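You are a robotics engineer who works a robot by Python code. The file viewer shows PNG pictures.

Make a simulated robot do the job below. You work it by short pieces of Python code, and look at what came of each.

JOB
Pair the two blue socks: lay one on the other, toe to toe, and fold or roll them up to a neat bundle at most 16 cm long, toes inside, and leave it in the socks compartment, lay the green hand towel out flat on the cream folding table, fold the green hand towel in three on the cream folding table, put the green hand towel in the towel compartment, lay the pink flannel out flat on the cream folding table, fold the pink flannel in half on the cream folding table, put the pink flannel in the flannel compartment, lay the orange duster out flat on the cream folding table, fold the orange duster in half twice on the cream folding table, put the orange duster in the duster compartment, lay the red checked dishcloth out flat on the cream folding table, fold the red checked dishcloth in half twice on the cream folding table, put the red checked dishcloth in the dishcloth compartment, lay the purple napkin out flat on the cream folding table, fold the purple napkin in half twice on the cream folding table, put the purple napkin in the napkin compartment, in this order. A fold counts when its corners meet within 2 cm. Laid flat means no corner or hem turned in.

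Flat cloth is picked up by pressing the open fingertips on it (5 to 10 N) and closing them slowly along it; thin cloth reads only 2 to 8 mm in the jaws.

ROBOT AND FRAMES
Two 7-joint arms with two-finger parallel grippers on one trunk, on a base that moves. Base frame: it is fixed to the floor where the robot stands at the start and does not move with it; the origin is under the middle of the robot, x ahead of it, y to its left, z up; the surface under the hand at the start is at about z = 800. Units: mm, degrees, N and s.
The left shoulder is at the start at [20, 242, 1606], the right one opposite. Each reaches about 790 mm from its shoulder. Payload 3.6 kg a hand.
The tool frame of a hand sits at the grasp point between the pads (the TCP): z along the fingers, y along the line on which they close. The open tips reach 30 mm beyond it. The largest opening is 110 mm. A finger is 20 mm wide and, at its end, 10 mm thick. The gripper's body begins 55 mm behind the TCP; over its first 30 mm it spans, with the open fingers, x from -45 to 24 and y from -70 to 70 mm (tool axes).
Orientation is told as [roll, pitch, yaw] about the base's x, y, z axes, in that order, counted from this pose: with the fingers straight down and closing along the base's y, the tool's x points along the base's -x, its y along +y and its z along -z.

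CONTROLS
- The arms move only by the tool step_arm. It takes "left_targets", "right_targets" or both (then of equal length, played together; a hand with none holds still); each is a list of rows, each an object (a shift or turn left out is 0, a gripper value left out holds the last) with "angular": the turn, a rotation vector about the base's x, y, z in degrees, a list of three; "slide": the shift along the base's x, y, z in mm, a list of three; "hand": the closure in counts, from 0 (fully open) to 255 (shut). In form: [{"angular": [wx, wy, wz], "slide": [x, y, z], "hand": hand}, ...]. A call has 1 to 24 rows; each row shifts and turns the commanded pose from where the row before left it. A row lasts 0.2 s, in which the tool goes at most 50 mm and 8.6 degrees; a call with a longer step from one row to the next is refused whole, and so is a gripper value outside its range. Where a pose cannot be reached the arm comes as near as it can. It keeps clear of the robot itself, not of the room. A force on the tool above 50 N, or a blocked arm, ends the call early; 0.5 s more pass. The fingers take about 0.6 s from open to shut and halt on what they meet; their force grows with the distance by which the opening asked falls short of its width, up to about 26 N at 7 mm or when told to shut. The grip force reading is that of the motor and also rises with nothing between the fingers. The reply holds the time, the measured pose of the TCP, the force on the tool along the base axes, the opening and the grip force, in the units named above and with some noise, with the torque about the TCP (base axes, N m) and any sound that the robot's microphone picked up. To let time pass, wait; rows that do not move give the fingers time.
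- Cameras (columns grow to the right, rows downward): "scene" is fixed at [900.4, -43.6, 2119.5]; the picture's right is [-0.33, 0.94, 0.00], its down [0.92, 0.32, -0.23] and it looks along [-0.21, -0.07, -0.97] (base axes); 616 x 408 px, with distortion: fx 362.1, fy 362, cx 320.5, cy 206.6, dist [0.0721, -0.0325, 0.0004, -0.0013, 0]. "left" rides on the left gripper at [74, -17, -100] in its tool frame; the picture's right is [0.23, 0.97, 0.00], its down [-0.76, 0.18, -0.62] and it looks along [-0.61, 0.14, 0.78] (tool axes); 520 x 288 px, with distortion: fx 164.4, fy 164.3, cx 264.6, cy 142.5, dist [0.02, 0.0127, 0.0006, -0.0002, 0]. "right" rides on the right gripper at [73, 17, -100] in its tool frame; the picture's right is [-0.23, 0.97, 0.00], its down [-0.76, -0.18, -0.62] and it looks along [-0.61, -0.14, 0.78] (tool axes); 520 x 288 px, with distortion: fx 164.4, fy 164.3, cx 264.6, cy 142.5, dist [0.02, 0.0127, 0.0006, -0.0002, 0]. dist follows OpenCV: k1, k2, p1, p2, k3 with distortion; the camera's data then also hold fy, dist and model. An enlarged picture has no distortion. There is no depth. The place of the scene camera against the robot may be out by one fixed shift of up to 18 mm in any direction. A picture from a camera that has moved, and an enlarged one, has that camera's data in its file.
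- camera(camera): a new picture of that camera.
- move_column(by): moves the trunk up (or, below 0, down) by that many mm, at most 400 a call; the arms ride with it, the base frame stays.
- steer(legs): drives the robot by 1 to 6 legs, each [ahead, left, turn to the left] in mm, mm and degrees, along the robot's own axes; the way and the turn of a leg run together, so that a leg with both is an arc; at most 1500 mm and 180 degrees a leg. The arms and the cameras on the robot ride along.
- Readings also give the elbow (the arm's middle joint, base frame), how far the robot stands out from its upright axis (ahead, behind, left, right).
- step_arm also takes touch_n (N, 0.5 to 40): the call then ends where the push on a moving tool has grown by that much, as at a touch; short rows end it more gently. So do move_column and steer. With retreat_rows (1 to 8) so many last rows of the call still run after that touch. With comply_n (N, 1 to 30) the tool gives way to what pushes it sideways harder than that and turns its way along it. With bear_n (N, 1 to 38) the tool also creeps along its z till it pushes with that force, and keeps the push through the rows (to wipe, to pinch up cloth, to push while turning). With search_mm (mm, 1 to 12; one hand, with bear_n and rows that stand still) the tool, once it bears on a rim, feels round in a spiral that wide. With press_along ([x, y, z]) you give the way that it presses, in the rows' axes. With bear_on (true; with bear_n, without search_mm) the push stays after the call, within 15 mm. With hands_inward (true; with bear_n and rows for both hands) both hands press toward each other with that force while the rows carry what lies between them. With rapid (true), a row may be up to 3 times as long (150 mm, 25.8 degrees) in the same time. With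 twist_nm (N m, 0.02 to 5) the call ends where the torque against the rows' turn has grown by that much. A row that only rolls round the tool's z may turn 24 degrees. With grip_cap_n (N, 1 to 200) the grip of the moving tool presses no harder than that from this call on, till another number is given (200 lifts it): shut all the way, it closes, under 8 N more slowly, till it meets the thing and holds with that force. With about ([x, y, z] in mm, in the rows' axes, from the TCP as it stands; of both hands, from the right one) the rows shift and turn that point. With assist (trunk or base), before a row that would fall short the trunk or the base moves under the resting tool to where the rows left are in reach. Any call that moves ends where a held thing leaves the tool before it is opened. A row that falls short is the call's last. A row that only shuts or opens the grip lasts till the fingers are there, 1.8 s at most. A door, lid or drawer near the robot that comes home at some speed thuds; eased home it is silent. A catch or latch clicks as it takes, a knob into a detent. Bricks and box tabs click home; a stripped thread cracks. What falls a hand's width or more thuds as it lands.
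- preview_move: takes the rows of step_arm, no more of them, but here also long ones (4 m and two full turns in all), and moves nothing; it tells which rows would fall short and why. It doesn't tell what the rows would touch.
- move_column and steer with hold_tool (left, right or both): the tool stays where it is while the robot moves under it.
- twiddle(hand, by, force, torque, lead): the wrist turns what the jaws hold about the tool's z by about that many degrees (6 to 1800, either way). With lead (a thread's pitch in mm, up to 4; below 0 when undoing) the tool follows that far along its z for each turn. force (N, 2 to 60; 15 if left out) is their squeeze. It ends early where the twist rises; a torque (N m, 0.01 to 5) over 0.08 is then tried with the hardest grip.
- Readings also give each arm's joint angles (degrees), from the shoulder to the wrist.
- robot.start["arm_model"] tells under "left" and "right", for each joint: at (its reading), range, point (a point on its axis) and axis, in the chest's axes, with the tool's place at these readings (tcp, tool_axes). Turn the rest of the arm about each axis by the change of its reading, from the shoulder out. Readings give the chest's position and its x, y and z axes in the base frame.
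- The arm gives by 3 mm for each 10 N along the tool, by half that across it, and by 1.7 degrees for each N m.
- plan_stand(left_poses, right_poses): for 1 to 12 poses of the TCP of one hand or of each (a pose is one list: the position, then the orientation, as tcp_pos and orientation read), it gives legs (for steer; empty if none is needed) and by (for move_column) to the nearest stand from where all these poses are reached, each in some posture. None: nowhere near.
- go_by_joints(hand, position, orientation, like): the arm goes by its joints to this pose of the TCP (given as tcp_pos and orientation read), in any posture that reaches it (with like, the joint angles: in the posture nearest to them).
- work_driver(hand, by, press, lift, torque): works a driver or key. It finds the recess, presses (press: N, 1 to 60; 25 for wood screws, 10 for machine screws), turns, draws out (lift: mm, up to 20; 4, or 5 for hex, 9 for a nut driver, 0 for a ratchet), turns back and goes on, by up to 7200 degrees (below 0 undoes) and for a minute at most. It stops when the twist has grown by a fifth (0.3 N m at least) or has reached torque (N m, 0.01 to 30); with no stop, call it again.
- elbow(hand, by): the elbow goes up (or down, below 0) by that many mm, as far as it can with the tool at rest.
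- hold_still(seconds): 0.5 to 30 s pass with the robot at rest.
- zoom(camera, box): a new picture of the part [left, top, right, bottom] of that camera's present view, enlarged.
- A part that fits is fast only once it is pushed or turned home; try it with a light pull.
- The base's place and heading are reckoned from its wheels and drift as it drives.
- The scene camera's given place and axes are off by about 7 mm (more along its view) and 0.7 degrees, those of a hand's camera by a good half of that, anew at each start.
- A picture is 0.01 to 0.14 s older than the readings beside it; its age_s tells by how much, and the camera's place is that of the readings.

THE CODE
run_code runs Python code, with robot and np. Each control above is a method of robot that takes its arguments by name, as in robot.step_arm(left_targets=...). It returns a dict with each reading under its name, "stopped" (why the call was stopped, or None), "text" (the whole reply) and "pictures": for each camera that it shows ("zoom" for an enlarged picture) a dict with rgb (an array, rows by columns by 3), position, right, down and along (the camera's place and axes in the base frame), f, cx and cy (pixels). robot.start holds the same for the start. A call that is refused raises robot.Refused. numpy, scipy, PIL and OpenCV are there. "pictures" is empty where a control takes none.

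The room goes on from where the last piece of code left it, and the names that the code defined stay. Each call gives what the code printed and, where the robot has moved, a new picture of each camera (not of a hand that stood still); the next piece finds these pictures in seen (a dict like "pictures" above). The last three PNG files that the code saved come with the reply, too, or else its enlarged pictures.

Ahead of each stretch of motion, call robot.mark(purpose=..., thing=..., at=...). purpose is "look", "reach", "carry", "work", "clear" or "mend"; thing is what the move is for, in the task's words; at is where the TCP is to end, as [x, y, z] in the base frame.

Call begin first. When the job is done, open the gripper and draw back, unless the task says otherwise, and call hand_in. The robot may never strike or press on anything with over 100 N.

Request:
begin()

```text
The code runs in /workdir/runs/start0.
time_s: 0.0
left_tcp_pos: [273.1, 83.0, 1073.9]
left_orientation: [-0.1, 0.0, 0.0]
left_contact_force: [0.9, -0.4, 0.0]
left_ft_torque: [-0.05, -0.02, -0.02]
left_grip_width: 109.6
left_gripper_force: 0.0
left_joint angles: [-5.1, -1.8, -27.9, 93.7, 31.4, -109.5, 62.9]
left_elbow: [17.2, 218.0, 1295.0]
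right_tcp_pos: [334.7, -240.2, 1106.2]
right_orientation: [0.1, 0.0, 0.0]
right_contact_force: [1.1, -0.3, -0.6]
right_ft_torque: [-0.01, 0.01, 0.0]
right_grip_width: 110.1
right_gripper_force: 0.0
right_joint angles: [-0.8, -2.2, 1.8, 97.3, 38.0, -118.8, 38.1]
right_elbow: [44.6, -232.2, 1294.1]
trunk travel left (down, up): [-719.0, 44.0]
robot x, y, heading: [2.2, -0.3, -0.3]
stands out: [392.0, 270.0, 301.0, 310.0]
chest position: [0.7, 0.5, 1605.6]
chest axes: [[1.0, 0.0, -0.0008], [0.0, 1.0, 0.0], [0.0008, 0.0, 1.0]]
at 0 s; pictures: scene, right, left
```

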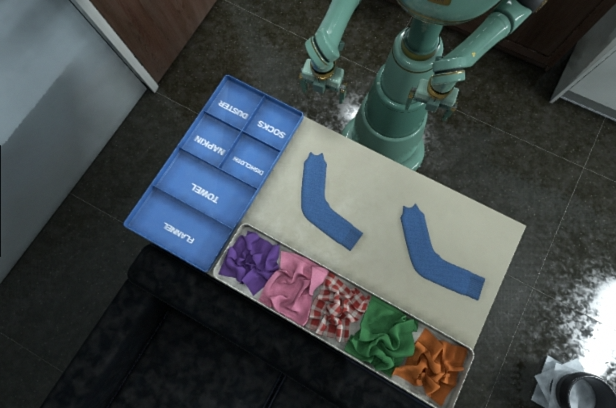

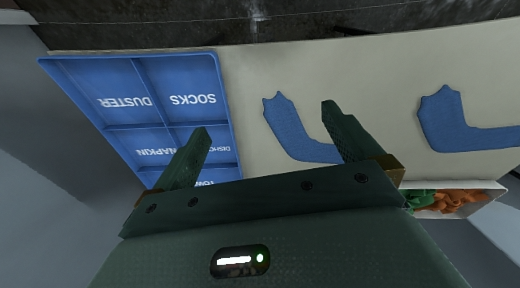

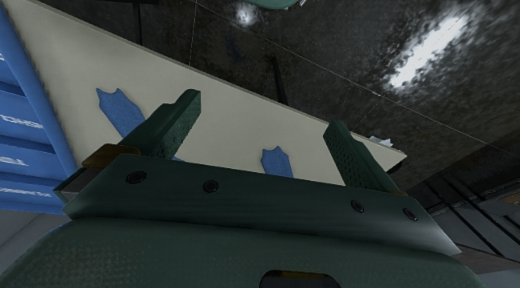

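```python
import json
print(robot.start.keys())
for k,v in robot.start.items():
    if k not in ('pictures','text'): print(k, v)
for k,p in robot.start['pictures'].items():
    print(k,{a:(b if a!='rgb' else b.shape) for a,b in p.items()})
r=robot.zoom(camera='scene',box=[110,60,330,290])
print({a:(b if a!='rgb' else b.shape) for a,b in r['pictures']['zoom'].items()})
r2=robot.zoom(camera='scene',box=[280,130,530,330])
r3=robot.zoom(camera='scene',box=[200,210,490,408])
print(r3['text'])
```

```text
dict_keys(['stopped', 'text', 'time_s', 'left_tcp_pos', 'left_orientation', 'left_contact_force', 'left_ft_torque', 'left_grip_width', 'left_gripper_force', 'left_joint angles', 'left_elbow', 'right_tcp_pos', 'right_orientation', 'right_contact_force', 'right_ft_torque', 'right_grip_width', 'right_gripper_force', 'right_joint angles', 'right_elbow', 'trunk travel left (down, up)', 'robot x, y, heading', 'stands out', 'chest position', 'chest axes', 'pictures', 'arm_model'])
stopped None
time_s 0.0
left_tcp_pos [273.1, 83.0, 1073.9]
left_orientation [-0.1, 0.0, 0.0]
left_contact_force [0.9, -0.4, 0.0]
left_ft_torque [-0.05, -0.02, -0.02]
left_grip_width 109.6
left_gripper_force 0.0
left_joint angles [-5.1, -1.8, -27.9, 93.7, 31.4, -109.5, 62.9]
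left_elbow [17.2, 218.0, 1295.0]
right_tcp_pos [334.7, -240.2, 1106.2]
right_orientation [0.1, 0.0, 0.0]
right_contact_force [1.1, -0.3, -0.6]
right_ft_torque [-0.01, 0.01, 0.0]
right_grip_width 110.1
right_gripper_force 0.0
right_joint angles [-0.8, -2.2, 1.8, 97.3, 38.0, -118.8, 38.1]
right_elbow [44.6, -232.2, 1294.1]
trunk travel left (down, up) [-719.0, 44.0]
robot x, y, heading [2.2, -0.3, -0.3]
stands out [392.0, 270.0, 301.0, 310.0]
chest position [0.7, 0.5, 1605.6]
chest axes [[1.0, 0.0, -0.0008], [0.0, 1.0, 0.0], [0.0008, 0.0, 1.0]]
arm_model {'left': {'at': [-5.07, -1.77, -27.85, 93.73, 31.36, -109.54, 62.95], 'range': [[-66.0, 170.0], [-23.0, 147.0], [-147.0, 147.0], [2.0, 144.0], [-164.0, 164.0], [-164.0, 164.0], [-172.0, 172.0]], 'point': [[19.7, 173.8, 0.2], [19.7, 241.8, 0.2], [11.4, 238.9, -92.9], [17.9, 218.5, -312.2], [98.6, 174.0, -341.2], [272.1, 83.1, -341.0], [272.2, 83.1, -396.0]], 'axis': [[0.0, -1.0, 0.0], [0.9961, 0.0, -0.0882], [0.0882, 0.0309, 0.9956], [-0.463, -0.8837, 0.0684], [-0.8859, 0.464, -0.0013], [-0.7716, -0.3938, 0.4995], [-0.0008, -0.0001, 1.0]], 'slides': [False, False, False, False, False, False, False], 'tcp': [272.3, 83.1, -531.0], 'tool_axes': [[-1.0, 0.0001, -0.0008], [0.0001, 1.0, 0.0001], [0.0008, 0.0001, -1.0]]}, 'right': {'at': [-0.83, -2.23, 1.83, 97.3, 38.01, -118.81, 38.12], 'range': [[-66.0, 170.0], [-23.0, 147.0], [-147.0, 147.0], [2.0, 144.0], [-164.0, 164.0], [-164.0, 164.0], [-172.0, 172.0]], 'point': [[19.7, -173.6, 0.3], [19.7, -241.6, 0.3], [18.3, -238.0, -93.3], [44.4, -230.4, -311.9], [139.2, -232.8, -330.6], [333.7, -240.0, -308.7], [333.7, -240.0, -363.7]], 'axis': [[0.0, -1.0, 0.0], [-0.9999, 0.0, 0.0143], [-0.0143, 0.0389, -0.9991], [-0.0325, -0.9987, -0.0384], [0.9931, -0.0366, 0.1116], [0.5347, -0.6813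, -0.4999], [0.0004, -0.0001, -1.0]], 'slides': [False, False, False, False, False, False, False], 'tcp': [333.7, -240.0, -498.7], 'tool_axes': [[-1.0, 0.0001, -0.0004], [0.0001, 1.0, -0.0001], [0.0004, -0.0001, -1.0]]}}
scene {'position': array([ 900.4,  -43.6, 2119.5]), 'right': array([-0.3295,  0.9441,  0.    ]), 'down': array([ 0.9196,  0.321 , -0.2264]), 'along': array([-0.2138, -0.0746, -0.974 ]), 'f': 362.1, 'cx': 320.5, 'cy': 206.6, 'fy': 362.0, 'dist': array([ 0.0721, -0.0325,  0.0004, -0.0013,  0.    ]), 'model': 'radial', 'age_s': 0.069, 'rgb': (408, 616, 3)}
right {'position': array([ 260.7, -224.1, 1205.9]), 'right': array([2.272e-01, 9.738e-01, 6.000e-04]), 'down': array([ 0.7618, -0.178 ,  0.6229]), 'along': array([ 0.6068, -0.1411, -0.7823]), 'f': 164.4, 'cx': 264.6, 'cy': 142.5, 'fy': 164.3, 'dist': array([ 0.02  ,  0.0127,  0.0006, -0.0002,  0.    ]), 'model': 'radial', 'age_s': 0.043, 'rgb': (288, 520, 3)}
left {'position': array([ 199.6,   66.8, 1174.9]), 'right': array([-2.280e-01,  9.737e-01,  1.000e-04]), 'down': array([0.7614, 0.1782, 0.6232]), 'along': array([ 0.6068,  0.1422, -0.7821]), 'f': 164.4, 'cx': 264.6, 'cy': 142.5, 'fy': 164.3, 'dist': array([ 0.02  ,  0.0127,  0.0006, -0.0002,  0.    ]), 'model': 'radial', 'age_s': 0.039, 'rgb': (288, 520, 3)}
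{'position': array([ 900.4,  -43.6, 2119.5]), 'right': array([-0.3295,  0.9441,  0.    ]), 'down': array([ 0.9196,  0.321 , -0.2264]), 'along': array([-0.2138, -0.0746, -0.974 ]), 'f': 651.6, 'cx': 484.6, 'cy': 261.1, 'age_s': 0.069, 'rgb': (411, 616, 3)}
2.11 times; it has an f, cx and cy of its own
at 0 s; pictures: 002_zoom.png, 003_zoom.png, 004_zoom.png
```

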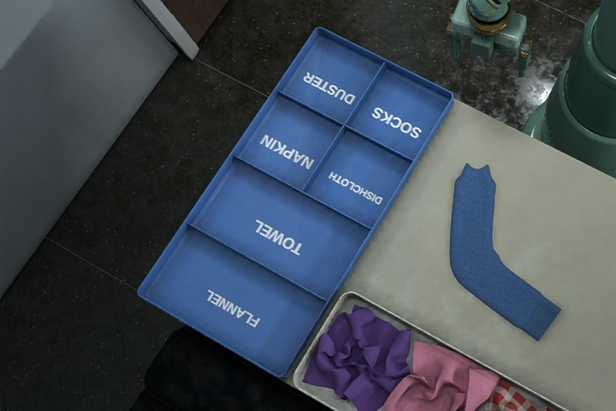

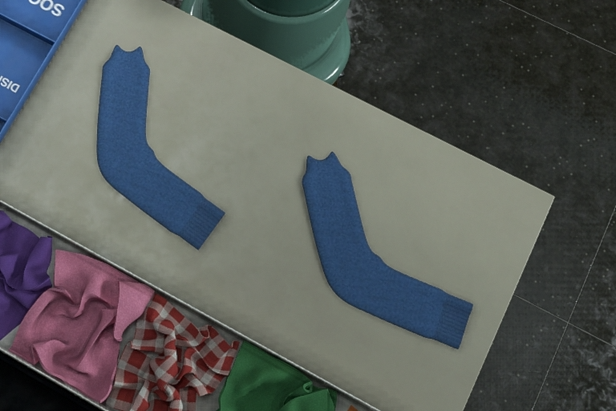

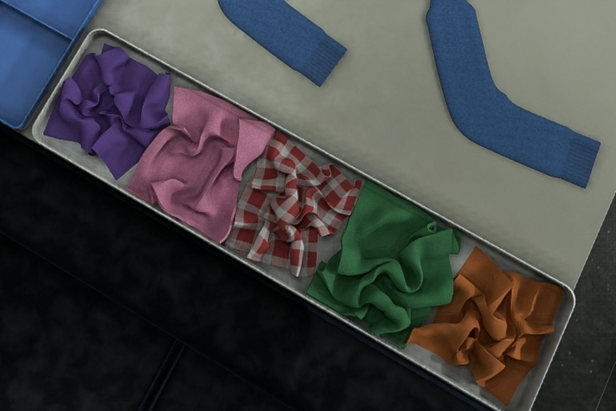

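```python
import cv2, numpy as np
from PIL import Image, ImageDraw
from scipy.spatial.transform import Rotation as Rot
np.set_printoptions(precision=1, suppress=True)
def proj(p,P):
    P=np.asarray(P,float); d=P-np.asarray(p['position'])
    x=d@np.asarray(p['right']); y=d@np.asarray(p['down']); z=d@np.asarray(p['along'])
    x=x/z;y=y/z
    if 'dist' in p and p['dist'] is not None:
        k1,k2,p1,p2,k3=p['dist']; r2=x*x+y*y; s=1+k1*r2+k2*r2*r2+k3*r2**3
        x,y=x*s+2*p1*x*y+p2*(r2+2*x*x), y*s+p1*(r2+2*y*y)+2*p2*x*y
    return np.stack([p['f']*x+p['cx'],p.get('fy',p['f'])*y+p['cy']],-1),z
def ray(p,u,v):
    if 'dist' in p and p['dist'] is not None:
        K=np.array([[p['f'],0,p['cx']],[0,p.get('fy',p['f']),p['cy']],[0,0,1.]])
        x,y=cv2.undistortPoints(np.array([[[u,v]]],float),K,np.asarray(p['dist'],float))[0,0]
    else: x,y=(u-p['cx'])/p['f'],(v-p['cy'])/p['f']
    d=x*np.asarray(p['right'])+y*np.asarray(p['down'])+np.asarray(p['along'])
    return d/np.linalg.norm(d)
def bp(p,u,v,z=800):
    d=ray(p,u,v); o=np.asarray(p['position']); return o+d*(z-o[2])/d[2]
def rect(p,xr,yr,z=800,s=1.0):
    # picture: up=+x, left=+y  ; pixel (c,r): x=xr[1]-r/s, y=yr[1]-c/s
    H=int((xr[1]-xr[0])*s);W=int((yr[1]-yr[0])*s)
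    R,C=np.mgrid[0:H,0:W]
    P=np.stack([xr[1]-R/s,yr[1]-C/s,np.full(R.shape,z,float)],-1)
    uv,zz=proj(p,P)
    im=cv2.remap(np.ascontiguousarray(p['rgb']),uv[...,0].astype('f4'),uv[...,1].astype('f4'),cv2.INTER_CUBIC)
    h,w=p['rgb'].shape[:2]
    m=(uv[...,0]>=1)&(uv[...,0]<=w-2)&(uv[...,1]>=1)&(uv[...,1]<=h-2)&(zz>0)
    im[~m]=0
    return im,m
def grid(im,xr,yr,s,step=50,gamma=0.8,pts=None):
    im=(255*(im/255.)**gamma).astype('u1')
    I=Image.fromarray(im).convert('RGB');D=ImageDraw.Draw(I,'RGBA')
    for x in range(int(np.ceil(xr[0]/step))*step,int(xr[1])+1,step):
        r=(xr[1]-x)*s;D.line([(0,r),(I.width,r)],fill=(255,255,0,60));D.text((1,r-10),str(x),fill=(255,255,0,255))
    for y in range(int(np.ceil(yr[0]/step))*step,int(yr[1])+1,step):
        c=(yr[1]-y)*s;D.line([(c,0),(c,I.height)],fill=(255,255,0,60));D.text((c+2,1),str(y),fill=(0,255,255,255))
    if pts is not None:
        for q in pts:
            c=(yr[1]-q[1])*s;r=(xr[1]-q[0])*s;D.ellipse([c-3,r-3,c+3,r+3],outline=(255,0,0,255))
    return I
SC=dict(robot.start['pictures']['scene'])
def scene_mosaic(xr,yr,z=800,s=1.0,tile=None):
    cs=np.array([[x,y,z] for x in xr for y in yr],float)
    uv,_=proj(SC,cs)
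    u0,v0=np.maximum(uv.min(0)-3,0);u1,v1=np.minimum(uv.max(0)+3,[616,408])
    if tile is None: tile=(103,68) if s>=1.4 else (154,102)
    nu=int(np.ceil((u1-u0)/(tile[0]-6)));nv=int(np.ceil((v1-v0)/(tile[1]-6)))
    H=int((xr[1]-xr[0])*s);W=int((yr[1]-yr[0])*s)
    acc=np.zeros((H,W,3));wt=np.zeros((H,W))
    poly=uv[[0,1,3,2]].astype('f4')
    for i in range(nu):
        for j in range(nv):
            l=min(u0+i*(tile[0]-6),616-tile[0]);t=min(v0+j*(tile[1]-6),408-tile[1])
            box=np.array([[l,t],[l+tile[0],t],[l+tile[0],t+tile[1]],[l,t+tile[1]]],'f4')
            a,_=cv2.intersectConvexConvex(box,cv2.convexHull(poly))
            if a<=0: continue
            p=robot.zoom(camera='scene',box=[int(l),int(t),int(l+tile[0]),int(t+tile[1])])['pictures']['zoom']
            p=dict(p); p['position']=np.asarray(p['position'])+SHIFT
            im,m=rect(p,xr,yr,z,s)
            w=cv2.distanceTransform(np.pad(m.astype('u1'),1,constant_values=1),cv2.DIST_L2,3)[1:-1,1:-1]
            w=np.minimum(w,30)
            acc+=im*w[...,None];wt+=w
    return (acc/np.maximum(wt,1e-6)[...,None]).clip(0,255).astype('u1')
SHIFT=np.zeros(3)
def top(xr,yr,z=800,s=1.0,name='top.png',step=50,pts=None,gamma=0.8):
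    im=scene_mosaic(xr,yr,z,s)
    grid(im,xr,yr,s,step,gamma,pts).save(name); return im
im0=top((250,1150),(-750,750),800,1.0)
```

```text
at 0 s; pictures: top.png
```

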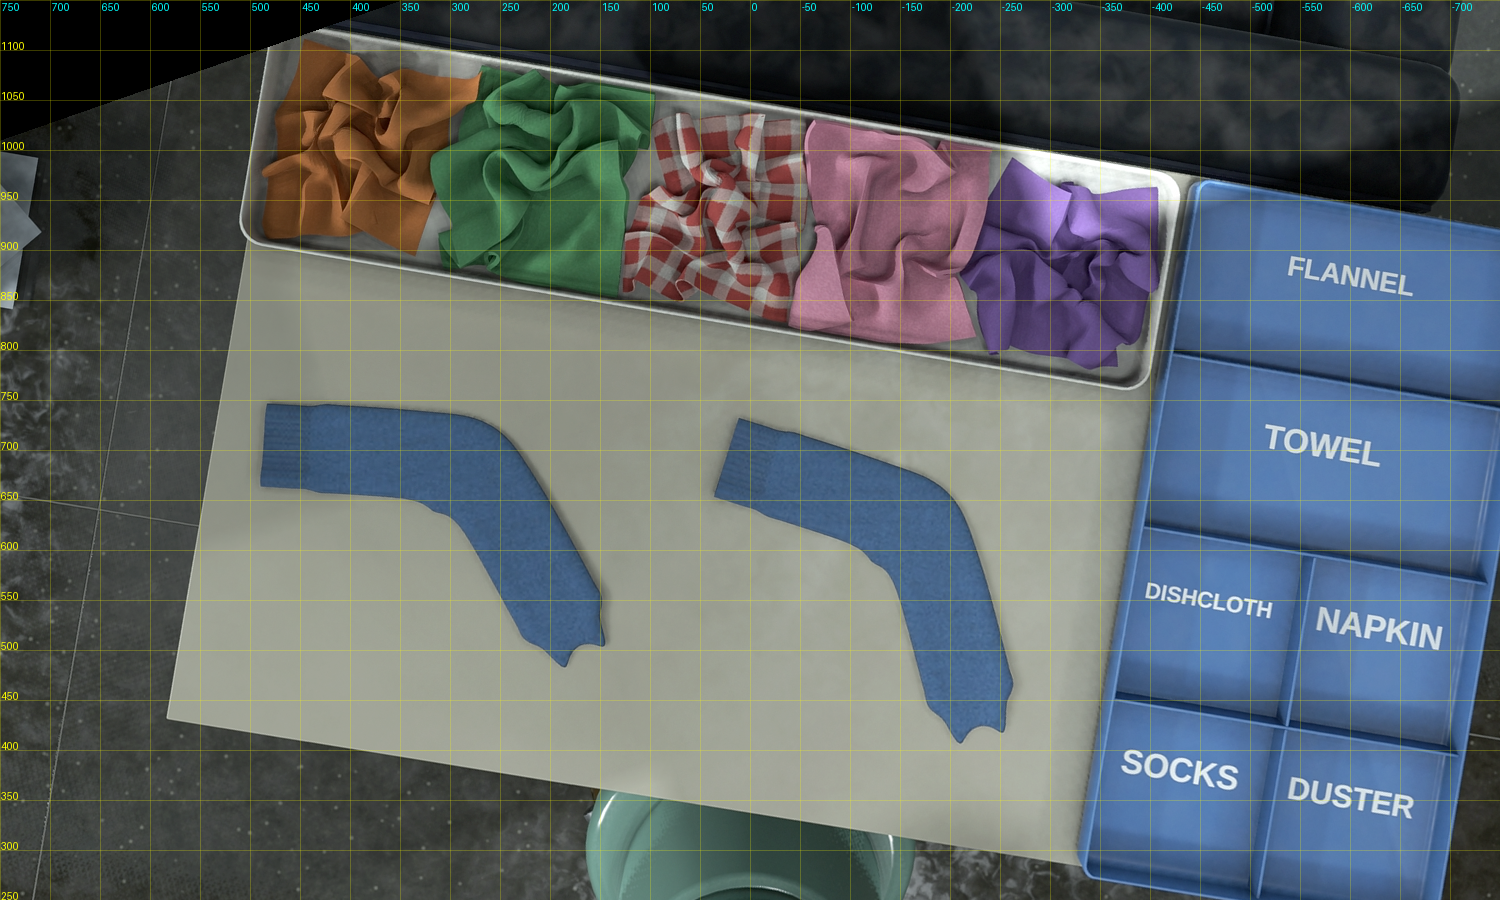

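```python
xr=(300,800);yr=(-560,620)
ims=[]
for cam in ('right','left'):
    p=robot.camera(camera=cam)['pictures'][cam]
    im,m=rect(p,xr,yr,800,1.0); ims.append(np.array(grid(im,xr,yr,1.0)))
Image.fromarray(np.vstack(ims)).save('h.png')
z=robot.zoom(camera='scene',box=[280,0,520,160])['pictures']['zoom']
I=Image.fromarray((255*(z['rgb']/255.)**0.7).astype('u1')).resize((1232,822),Image.BICUBIC);D=ImageDraw.Draw(I)
for h in ('left','right'):
    t=np.array(robot.start[h+'_tcp_pos'])
    for dy in(-55,55):
        for dx in (-10,10):
            uv,_=proj(z,t+[dx,dy,-30]);u,v=uv*2+0.5;D.ellipse([u-2,v-2,u+2,v+2],outline='red')
I.save('r.png')
for P in ([[700,470,800,0,0,0]],[[1000,400,800,0,0,0]],[[1000,200,800,0,0,0],[450,200,800,0,0,0]]):
    print(robot.plan_stand(left_poses=P)['text'])
print(robot.preview_move(left_targets=[{'slide':[427,387,-274]}])['text'])
```

```text
legs: [[150.0, 75.0, 0.0]]
by: -500.0
legs: [[300.0, 525.0, 0.0], [0.0, 0.0, -60.0]]
by: -500.0
legs: [[300.0, 450.0, 0.0], [0.0, 0.0, -90.0]]
by: -400.0
left hand would fall short: row 1 (row 1: the arm is stretched; short by 404.0 mm and 0.0 degrees; the last pose is in reach with the trunk moved by -600.0 mm; with assist the robot looks for a place from which the rows are in reach)
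at 0 s; pictures: scene, h.png, r.png
```

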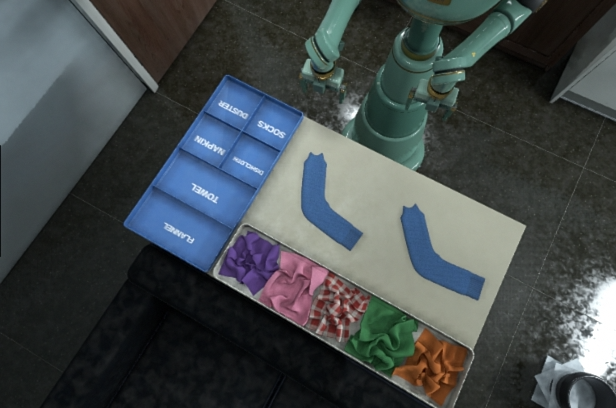

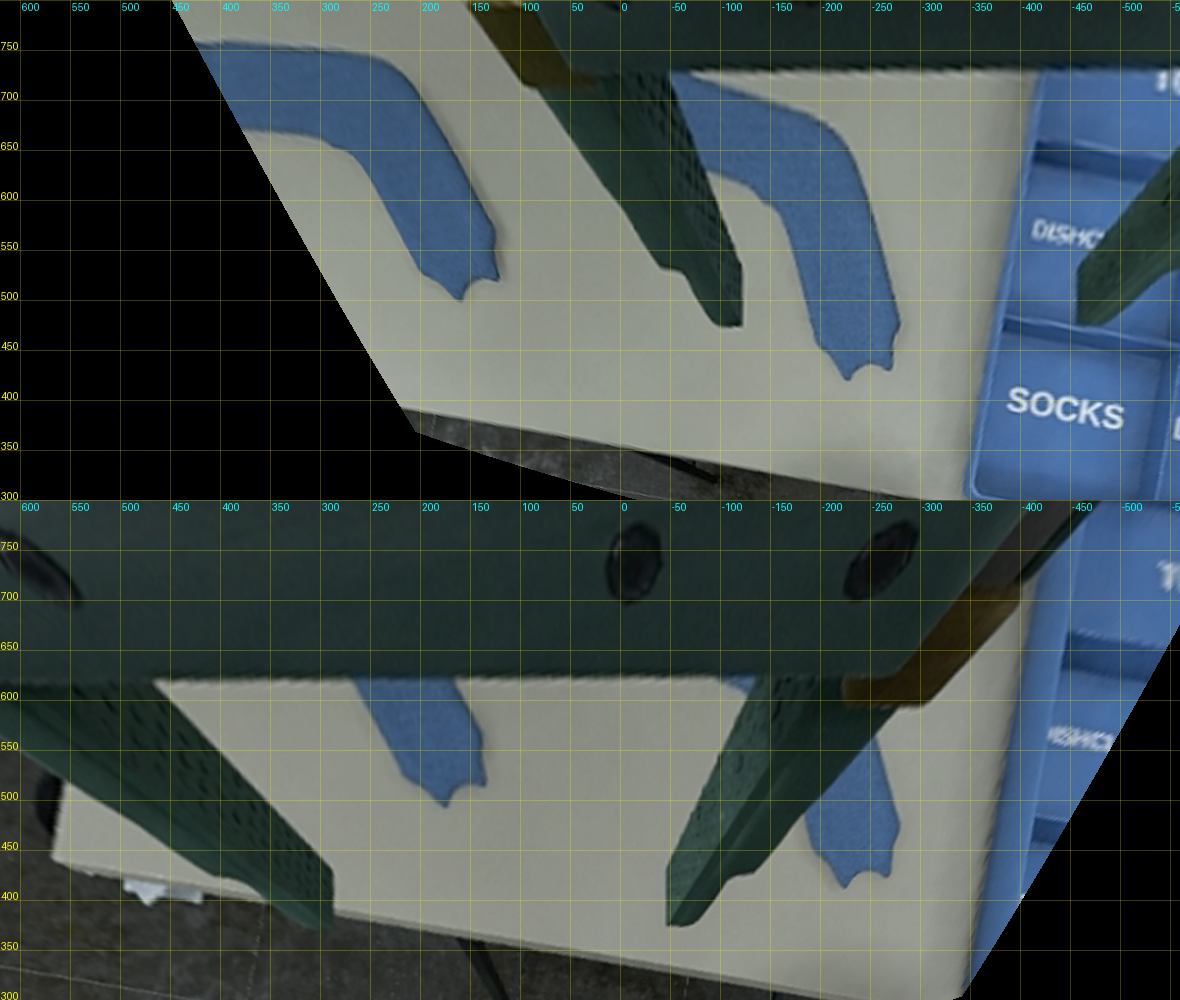

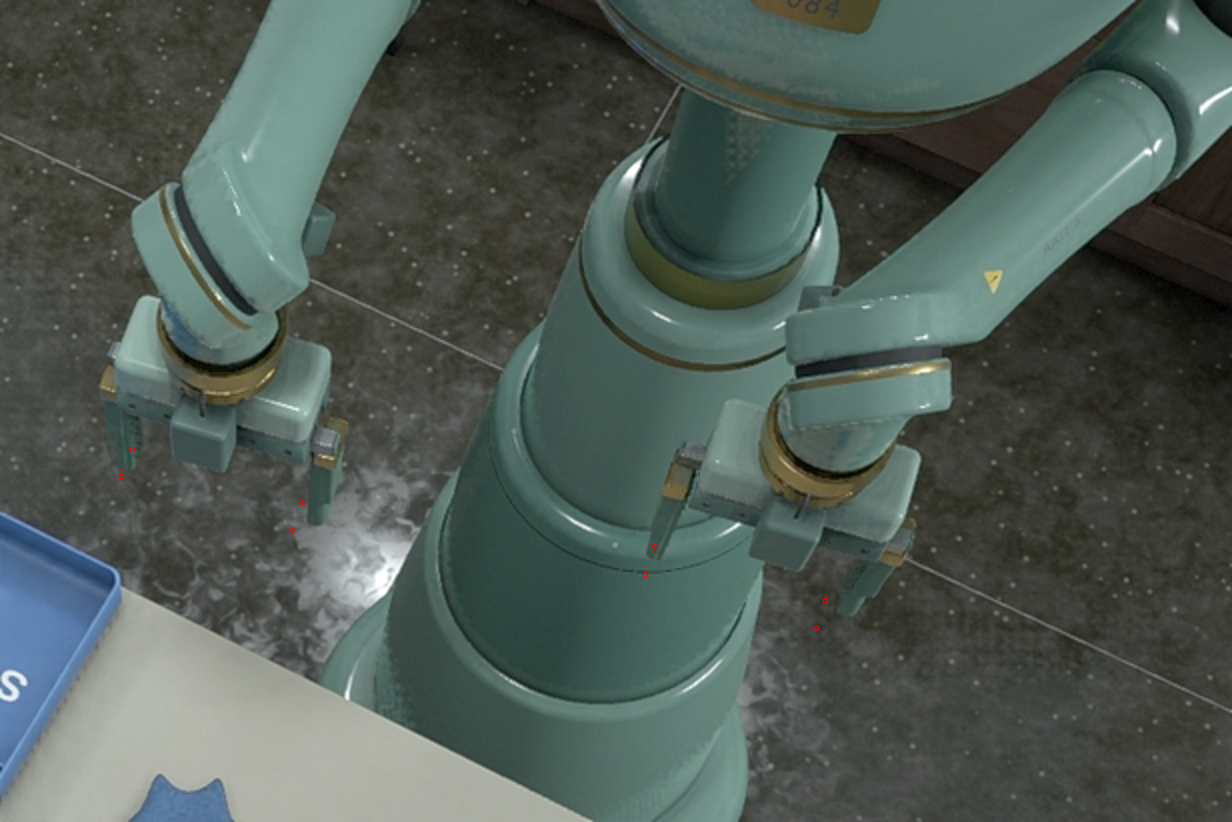

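```python
def show(p,name,g=0.5,k=2):
    I=Image.fromarray((255*(p['rgb']/255.)**g).astype('u1'));I=I.resize((int(I.width*k),int(I.height*k)),Image.BICUBIC);I.save(name)
pl=robot.camera(camera='left')['pictures']['left'];show(pl,'a.png',0.5,2.5)
pr=robot.camera(camera='right')['pictures']['right'];show(pr,'b.png',0.5,2.5)
ps=robot.camera(camera='scene')['pictures']['scene'];show(ps,'c.png',0.5,2)
for x in (500,600,650,700,750,800,850,900,950,1000,1100):
    print(x,robot.preview_move(left_targets=[{'slide':[x-273,242-83,830-1074]}])['text'].split('\n')[0])
```

```text
500 left hand would fall short: row 1 (row 1: the arm is stretched; short by 177.0 mm and 0.0 degrees; the last pose is in reach with the trunk moved by -300.0 mm; with assist the robot looks for a place from which the rows are in reach)
600 left hand would fall short: row 1 (row 1: the arm is stretched; short by 247.0 mm and 0.0 degrees; the last pose is in reach with the trunk moved by -450.0 mm; with assist the robot looks for a place from which the rows are in reach)
650 left hand would fall short: row 1 (row 1: the arm is stretched; short by 288.0 mm and 0.0 degrees; the last pose is in reach with the trunk moved by -500.0 mm; with assist the robot looks for a place from which the rows are in reach)
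700 left hand would fall short: row 1 (row 1: the arm is stretched; short by 328.0 mm and 0.0 degrees; the last pose is in reach with the trunk moved by -600.0 mm; with assist the robot looks for a place from which the rows are in reach)
750 left hand would fall short: row 1 (row 1: the arm is stretched; short by 369.0 mm and 0.0 degrees; the last pose is in reach with the trunk moved by -600.0 mm; with assist the robot looks for a place from which the rows are in reach)
800 left hand would fall short: row 1 (row 1: the arm is stretched; short by 411.0 mm and 0.0 degrees; no clear posture reaches the last pose from here; it does with the base 300.0 mm ahead and 0.0 to the left and the trunk moved by -300.0; with assist the robot looks for a place from which the rows are in reach)
850 left hand would fall short: row 1 (row 1: the arm is stretched; short by 454.0 mm and 0.0 degrees; no clear posture reaches the last pose from here; it does with the base 450.0 mm ahead and 0.0 to the left and the trunk moved by -300.0; with assist the robot looks for a place from which the rows are in reach)
900 left hand would fall short: row 1 (row 1: the arm is stretched; short by 497.0 mm and 0.0 degrees; no clear posture reaches the last pose from here; it does with the base 450.0 mm ahead and 0.0 to the left and the trunk moved by -300.0; with assist the robot looks for a place from which the rows are in reach)
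950 left hand would fall short: row 1 (row 1: the arm is stretched; short by 543.0 mm and 0.0 degrees; no clear posture reaches the last pose from here; it does with the base 450.0 mm ahead and 0.0 to the left and the trunk moved by -300.0; with assist the robot looks for a place from which the rows are in reach)
1000 left hand would fall short: row 1 (row 1: the arm is stretched; short by 589.0 mm and 0.0 degrees; no clear posture reaches the last pose from here; it does with the base 600.0 mm ahead and 0.0 to the left and the trunk moved by -300.0; with assist the robot looks for a place from which the rows are in reach)
1100 left hand would fall short: row 1 (row 1: the arm is stretched; short by 681.0 mm and 0.0 degrees; no clear posture reaches the last pose from here; it does with the base 600.0 mm ahead and 0.0 to the left and the trunk moved by -300.0; with assist the robot looks for a place from which the rows are in reach)
at 0 s; pictures: scene, a.png, b.png, c.png
```

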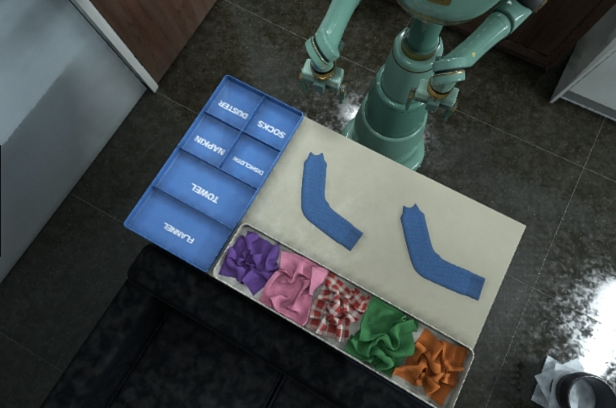

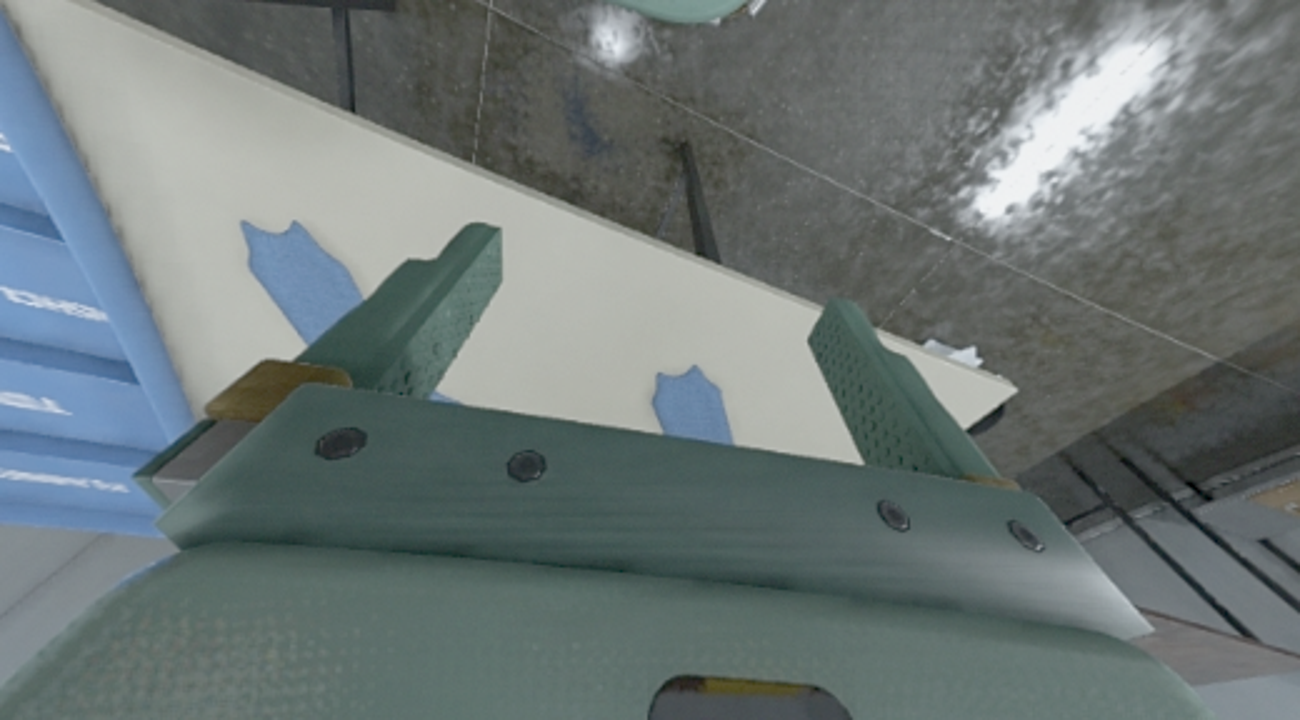

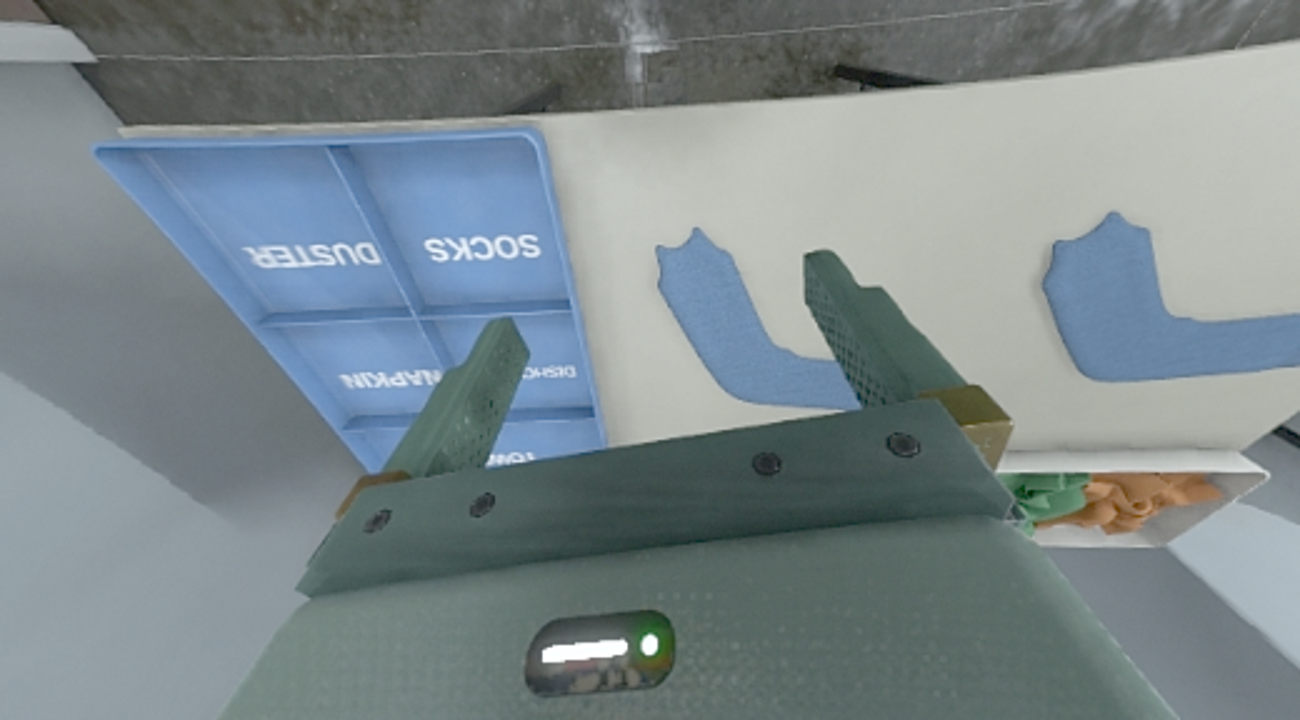

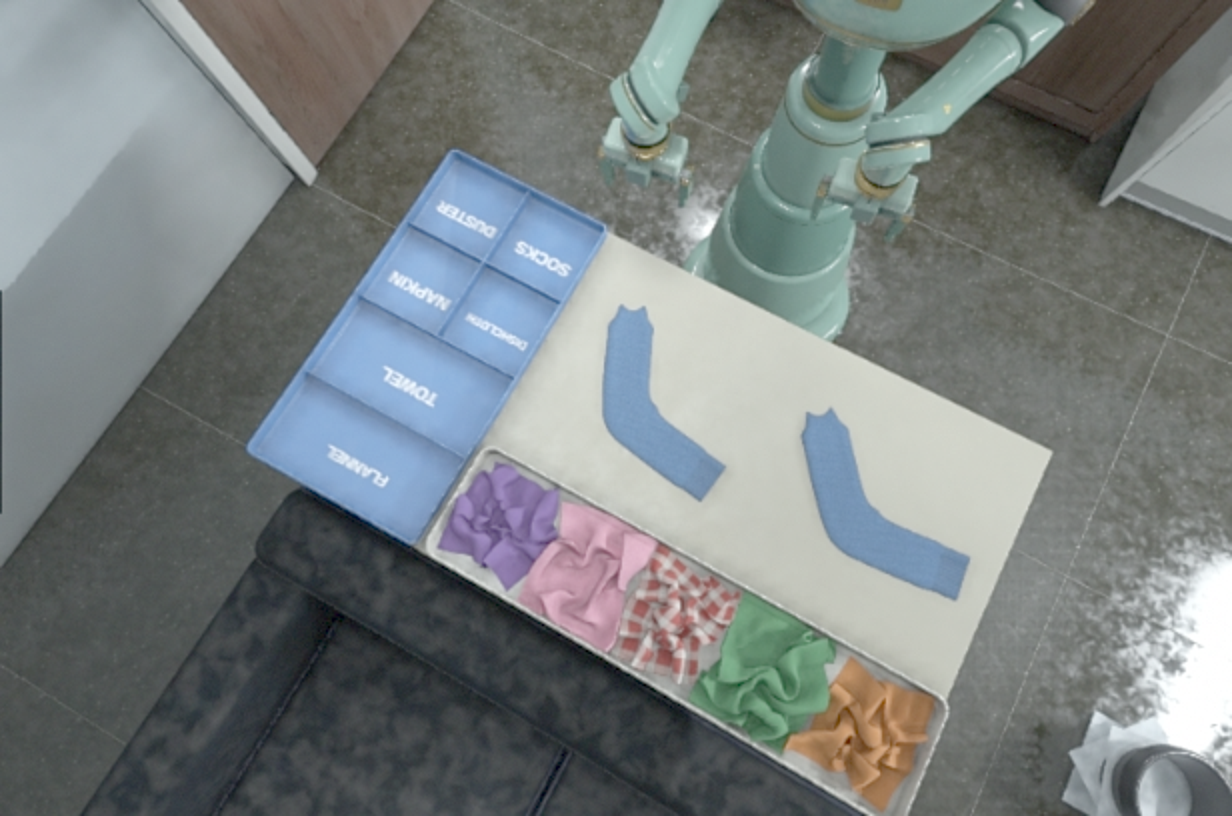

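```python
def tri(*obs):
    A=np.zeros((3,3));b=np.zeros(3)
    for p,u,v in obs:
        d=ray(p,u,v);M=np.eye(3)-np.outer(d,d);A+=M;b+=M@np.asarray(p['position'])
    X=np.linalg.solve(A,b)
    e=[np.linalg.norm(np.cross(ray(p,u,v),X-np.asarray(p['position']))) for p,u,v in obs]
    return X,np.array(e)
print('foot L',bp(pl,274,57,0),bp(pr,335,27,0),tri((pl,274,57),(pr,335,27)))
print('leg L up',ray(pl,283,104),ray(pr,373,34))
print('foot R',bp(pl,136,2,0),bp(pl,157,2,0),bp(pr,222,35,0))
print('base front',bp(pl,275,9,60),bp(pl,275,9,150))
for nm,a,b,c in (('toeB1',(243,221),(657,243),(620,307)),('toeB2',(296,221),(697,228),(645,307)),('toeA1',(657,372),(1055,241),(807,413)),('toeA2',(695,365),(1114,211),(831,408))):
    print(nm,tri((pl,a[0]/2.5-.3,a[1]/2.5-.3),(pr,b[0]/2.5-.3,b[1]/2.5-.3)),bp(pl,a[0]/2.5-.3,a[1]/2.5-.3),bp(pr,b[0]/2.5-.3,b[1]/2.5-.3),bp(ps,c[0]/2-.25,c[1]/2-.25))
S2=dict(ps);S2['position']=ps['position']+np.array([8,-13,0])
print('org corner FL',tri((pr,540/2.5,130/2.5),(S2,606/2,227/2)))
print('org corner FR',tri((pr,95/2.5,148/2.5),(S2,454/2,150/2)))
print('org cross',tri((pr,420/2.5,312/2.5),(S2,484/2,262/2)))
print('tray FL',tri((pr,1252/2.5,455/2.5),(S2,946/2,697/2)),tri((pr,1268/2.5,475/2.5),(S2,946/2,697/2)))
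z1=robot.zoom(camera='right',box=[390,160,520,232]);z2=robot.zoom(camera='right',box=[30,40,260,190]); z3=robot.zoom(camera='left',box=[100,0,340,130])
```

```text
foot L [412.  178.9   0. ] [435.6 165.6   0. ] (array([436.2, 187.9, -75.8]), array([10.4, 10.4]))
leg L up [ 0.4  0.2 -0.9] [ 0.2  0.4 -0.9]
foot R [ 338.7 -599.7    0. ] [ 309.9 -494.9    0. ] [ 317.6 -504.1    0. ]
base front [185.7 119.5  60. ] [186.8 115.2 150. ]
toeB1 (array([ 427. , -268.9,  797.7]), array([1.5, 1.5])) [ 423.9 -266.7  800. ] [ 427.6 -268.4  800. ] [ 424.4 -253.7  800. ]
toeB2 (array([ 418.9, -226.2,  796.4]), array([3.8, 3.8])) [ 412.6 -223.1  800. ] [ 421.4 -225.4  800. ] [ 408.4 -208.1  800. ]
toeA1 (array([531.4, 137.8, 780.7]), array([0.6, 0.6])) [514.4 134.1 800. ] [519.8 121.8 800. ] [507.7 146.4 800. ]
toeA2 (array([511.8, 182.3, 778. ]), array([1., 1.])) [493.4 175.5 800. ] [499.9 162.1 800. ] [483.8 185.8 800. ]
org corner FL (array([ 301.4, -336.5,  834.8]), array([3.5, 3.5]))
org corner FR (array([ 245.8, -676.5,  832. ]), array([0.8, 0.8]))
org cross (array([ 440.1, -539.7,  817.8]), array([0.6, 0.6]))
tray FL (array([919.7, 474.4, 812.3]), array([11.8, 11.8])) (array([919.7, 461.8, 842.5]), array([12., 12.]))
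at 0 s; pictures: 044_zoom.png, 045_zoom.png, 046_zoom.png
```

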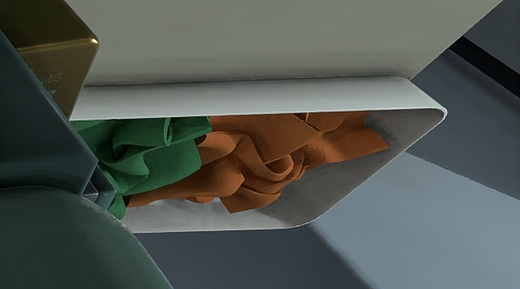

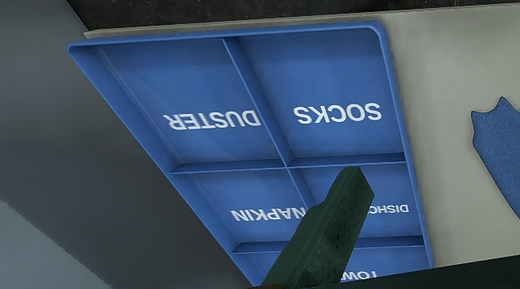

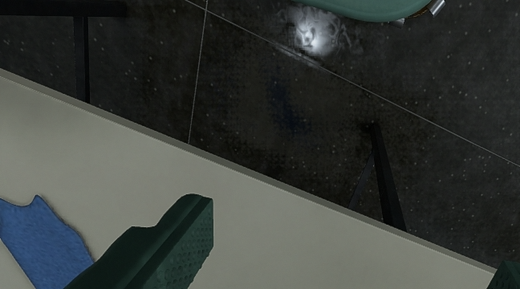

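```python
from scipy.optimize import least_squares
AM=robot.start['arm_model']
def rod(a,t):
    K=np.array([[0,-a[2],a[1]],[a[2],0,-a[0]],[-a[1],a[0],0]]);return np.eye(3)+np.sin(t)*K+(1-np.cos(t))*K@K
AX={h:np.array(AM[h]['axis'])/np.linalg.norm(AM[h]['axis'],axis=1)[:,None] for h in AM}
PT={h:np.array(AM[h]['point']) for h in AM}
def fk(h,q,full=False):
    m=AM[h];R=np.eye(3);t=np.zeros(3);pts=[];axs=[]
    for i in range(7):
        pts.append(R@PT[h][i]+t);axs.append(R@AX[h][i])
        Ri=rod(AX[h][i],np.radians(q[i]-m['at'][i]));ti=PT[h][i]-Ri@PT[h][i]
        t=R@ti+t;R=R@Ri
    p=R@np.array(m['tcp'])+t;Rt=R@np.array(m['tool_axes']).T
    return (p,Rt,np.array(pts),np.array(axs)) if full else (p,Rt)
R0=np.diag([-1.,1,-1])
def o2R(o): return Rot.from_euler('xyz',o,degrees=True).as_matrix()@R0
def R2o(R): return Rot.from_matrix(R@R0.T).as_euler('xyz',degrees=True)
def ik(h,p,R,q0,it=60):
    q=np.array(q0,float);rg=np.array(AM[h]['range'])
    for k in range(it):
        pp,RR,pts,axs=fk(h,q,True)
        e=np.r_[p-pp,200*Rot.from_matrix(R@RR.T).as_rotvec()]
        if np.linalg.norm(e)<0.5: break
        J=np.vstack([np.cross(axs,pp-pts).T,200*axs.T])
        dq=np.degrees(J.T@np.linalg.solve(J@J.T+400*np.eye(6),e))
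        dq*=min(1,20/np.abs(dq).max())
        q=np.clip(q+dq,rg[:,0]+2,rg[:,1]-2)
    return q,np.linalg.norm(e)
for h in AM:
    q=np.array(AM[h]['at']);q[3]=2
    p,R,pts,axs=fk(h,q,True);print(h,np.linalg.norm(pts[5]-pts[1]))
    for e in (10,20,30,40,90,144):
        q[3]=e;p,R,pts,axs=fk(h,q,True);print(e,np.linalg.norm(pts[5]-pts[1]).round(),end='; ')
print()
for pitch in (0,-20,-40,-60):
  for x in (700,750,800,850,900,950,1000):
    t=robot.preview_move(left_targets=[{'slide':[x-273,242-83,830-1074],'angular':[0,pitch,0]}])['text']
    print(pitch,x,t[t.find('degrees;')+9:t.find('; with assist')])
```

```text
left 600.8078218786983
10 603.0; 20 601.0; 30 595.0; 40 584.0; 90 466.0; 144 242.0; right 600.9486206690278
10 603.0; 20 601.0; 30 595.0; 40 584.0; 90 466.0; 144 242.0; 
0 700 the last pose is in reach with the trunk moved by -600.0 mm
0 750 the last pose is in reach with the trunk moved by -600.0 mm
0 800 no clear posture reaches the last pose from here; it does with the base 300.0 mm ahead and 0.0 to the left and the trunk moved by -300.0
0 850 no clear posture reaches the last pose from here; it does with the base 450.0 mm ahead and 0.0 to the left and the trunk moved by -300.0
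0 900 no clear posture reaches the last pose from here; it does with the base 450.0 mm ahead and 0.0 to the left and the trunk moved by -300.0
0 950 no clear posture reaches the last pose from here; it does with the base 450.0 mm ahead and 0.0 to the left and the trunk moved by -300.0
0 1000 no clear posture reaches the last pose from here; it does with the base 600.0 mm ahead and 0.0 to the left and the trunk moved by -300.0
-20 700 the last pose is in reach with the trunk moved by -500.0 mm
-20 750 the last pose is in reach with the trunk moved by -600.0 mm
-20 800 the last pose is in reach with the trunk moved by -700.0 mm
-20 850 the last pose is in reach with the trunk moved by -700.0 mm
-20 900 no clear posture reaches the last pose from here; it does with the base 450.0 mm ahead and 0.0 to the left and the trunk moved by -300.0
-20 950 no clear posture reaches the last pose from here; it does with the base 450.0 mm ahead and 0.0 to the left and the trunk moved by -300.0
-20 1000 no clear posture reaches the last pose from here; it does with the base 450.0 mm ahead and 0.0 to the left and the trunk moved by -300.0
-40 700 the last pose is in reach with the trunk moved by -400.0 mm
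-40 750 the last pose is in reach with the trunk moved by -500.0 mm
-40 800 the last pose is in reach with the trunk moved by -550.0 mm
-40 850 the last pose is in reach with the trunk moved by -650.0 mm
-40 900 the last pose is in reach with the trunk moved by -700.0 mm
-40 950 no clear posture reaches the last pose from here; it does with the base 450.0 mm ahead and 0.0 to the left and the trunk moved by -300.0
-40 1000 no clear posture reaches the last pose from here; it does with the base 450.0 mm ahead and 0.0 to the left and the trunk moved by -300.0
-60 700 the last pose is in reach with the trunk moved by -400.0 mm
-60 750 the last pose is in reach with the trunk moved by -450.0 mm
-60 800 the last pose is in reach with the trunk moved by -550.0 mm
-60 850 the last pose is in reach with the trunk moved by -600.0 mm
-60 900 the last pose is in reach with the trunk moved by -700.0 mm
-60 950 the last pose is in reach with the trunk moved by -700.0 mm
-60 1000 no clear posture reaches the last pose from here; it does with the base 450.0 mm ahead and 0.0 to the left and the trunk moved by -300.0
at 0 s; pictures: scene
```

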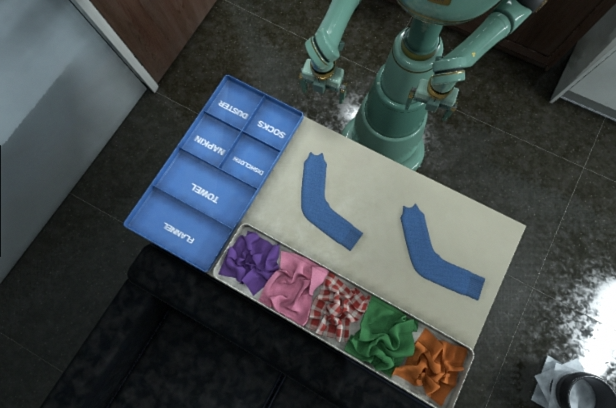

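```python
SHIFT=np.array([6.,-12,0])
z=dict(robot.zoom(camera='scene',box=[300,0,560,180])['pictures']['zoom']);z['position']=z['position']+SHIFT
I=Image.fromarray((255*(z['rgb']/255.)**0.7).astype('u1'));k=2.3;I=I.resize((int(I.width*k),int(I.height*k)),Image.BICUBIC);D=ImageDraw.Draw(I)
for zz in range(0,1601,100):
    for rr,c in ((0,'red'),(100,'yellow'),(200,'cyan')):
        a=np.radians(np.arange(-90,91,10) if rr else np.array([0]))
        if rr and zz%200: continue
        uv,_=proj(z,np.stack([2+rr*np.cos(a),rr*np.sin(a),np.full(len(a),zz)],-1));uv=uv*k
        if rr: D.line([tuple(x) for x in uv],fill=c)
        else: D.ellipse([uv[0,0]-2,uv[0,1]-2,uv[0,0]+2,uv[0,1]+2],fill=c)
        D.text(tuple(uv[-1]+[3,0]),str(zz),fill=c)
I.save('a.png')
import re
def need(x,zt,pitch=0):
    t=robot.preview_move(left_targets=[{'slide':[x-273,242-83,zt-1074],'angular':[0,pitch,0]}])['text']
    m=re.search(r'in reach with the trunk moved by (-?[\d.]+)',t)
    return float(m.group(1)) if m else (0 if 'short' not in t else None)
for zt in (830,1000):
    print(zt,[(x,need(x,zt)) for x in range(540,820,20)])
```

```text
830 [(540, -350.0), (560, -350.0), (580, -400.0), (600, -450.0), (620, -450.0), (640, -500.0), (660, -550.0), (680, -550.0), (700, -600.0), (720, -650.0), (740, -700.0), (760, -650.0), (780, -700.0), (800, None)]
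1000 [(540, -200.0), (560, -250.0), (580, -300.0), (600, -350.0), (620, -400.0), (640, -450.0), (660, -400.0), (680, -450.0), (700, -500.0), (720, -650.0), (740, None), (760, None), (780, None), (800, None)]
at 0 s; pictures: scene, a.png
```

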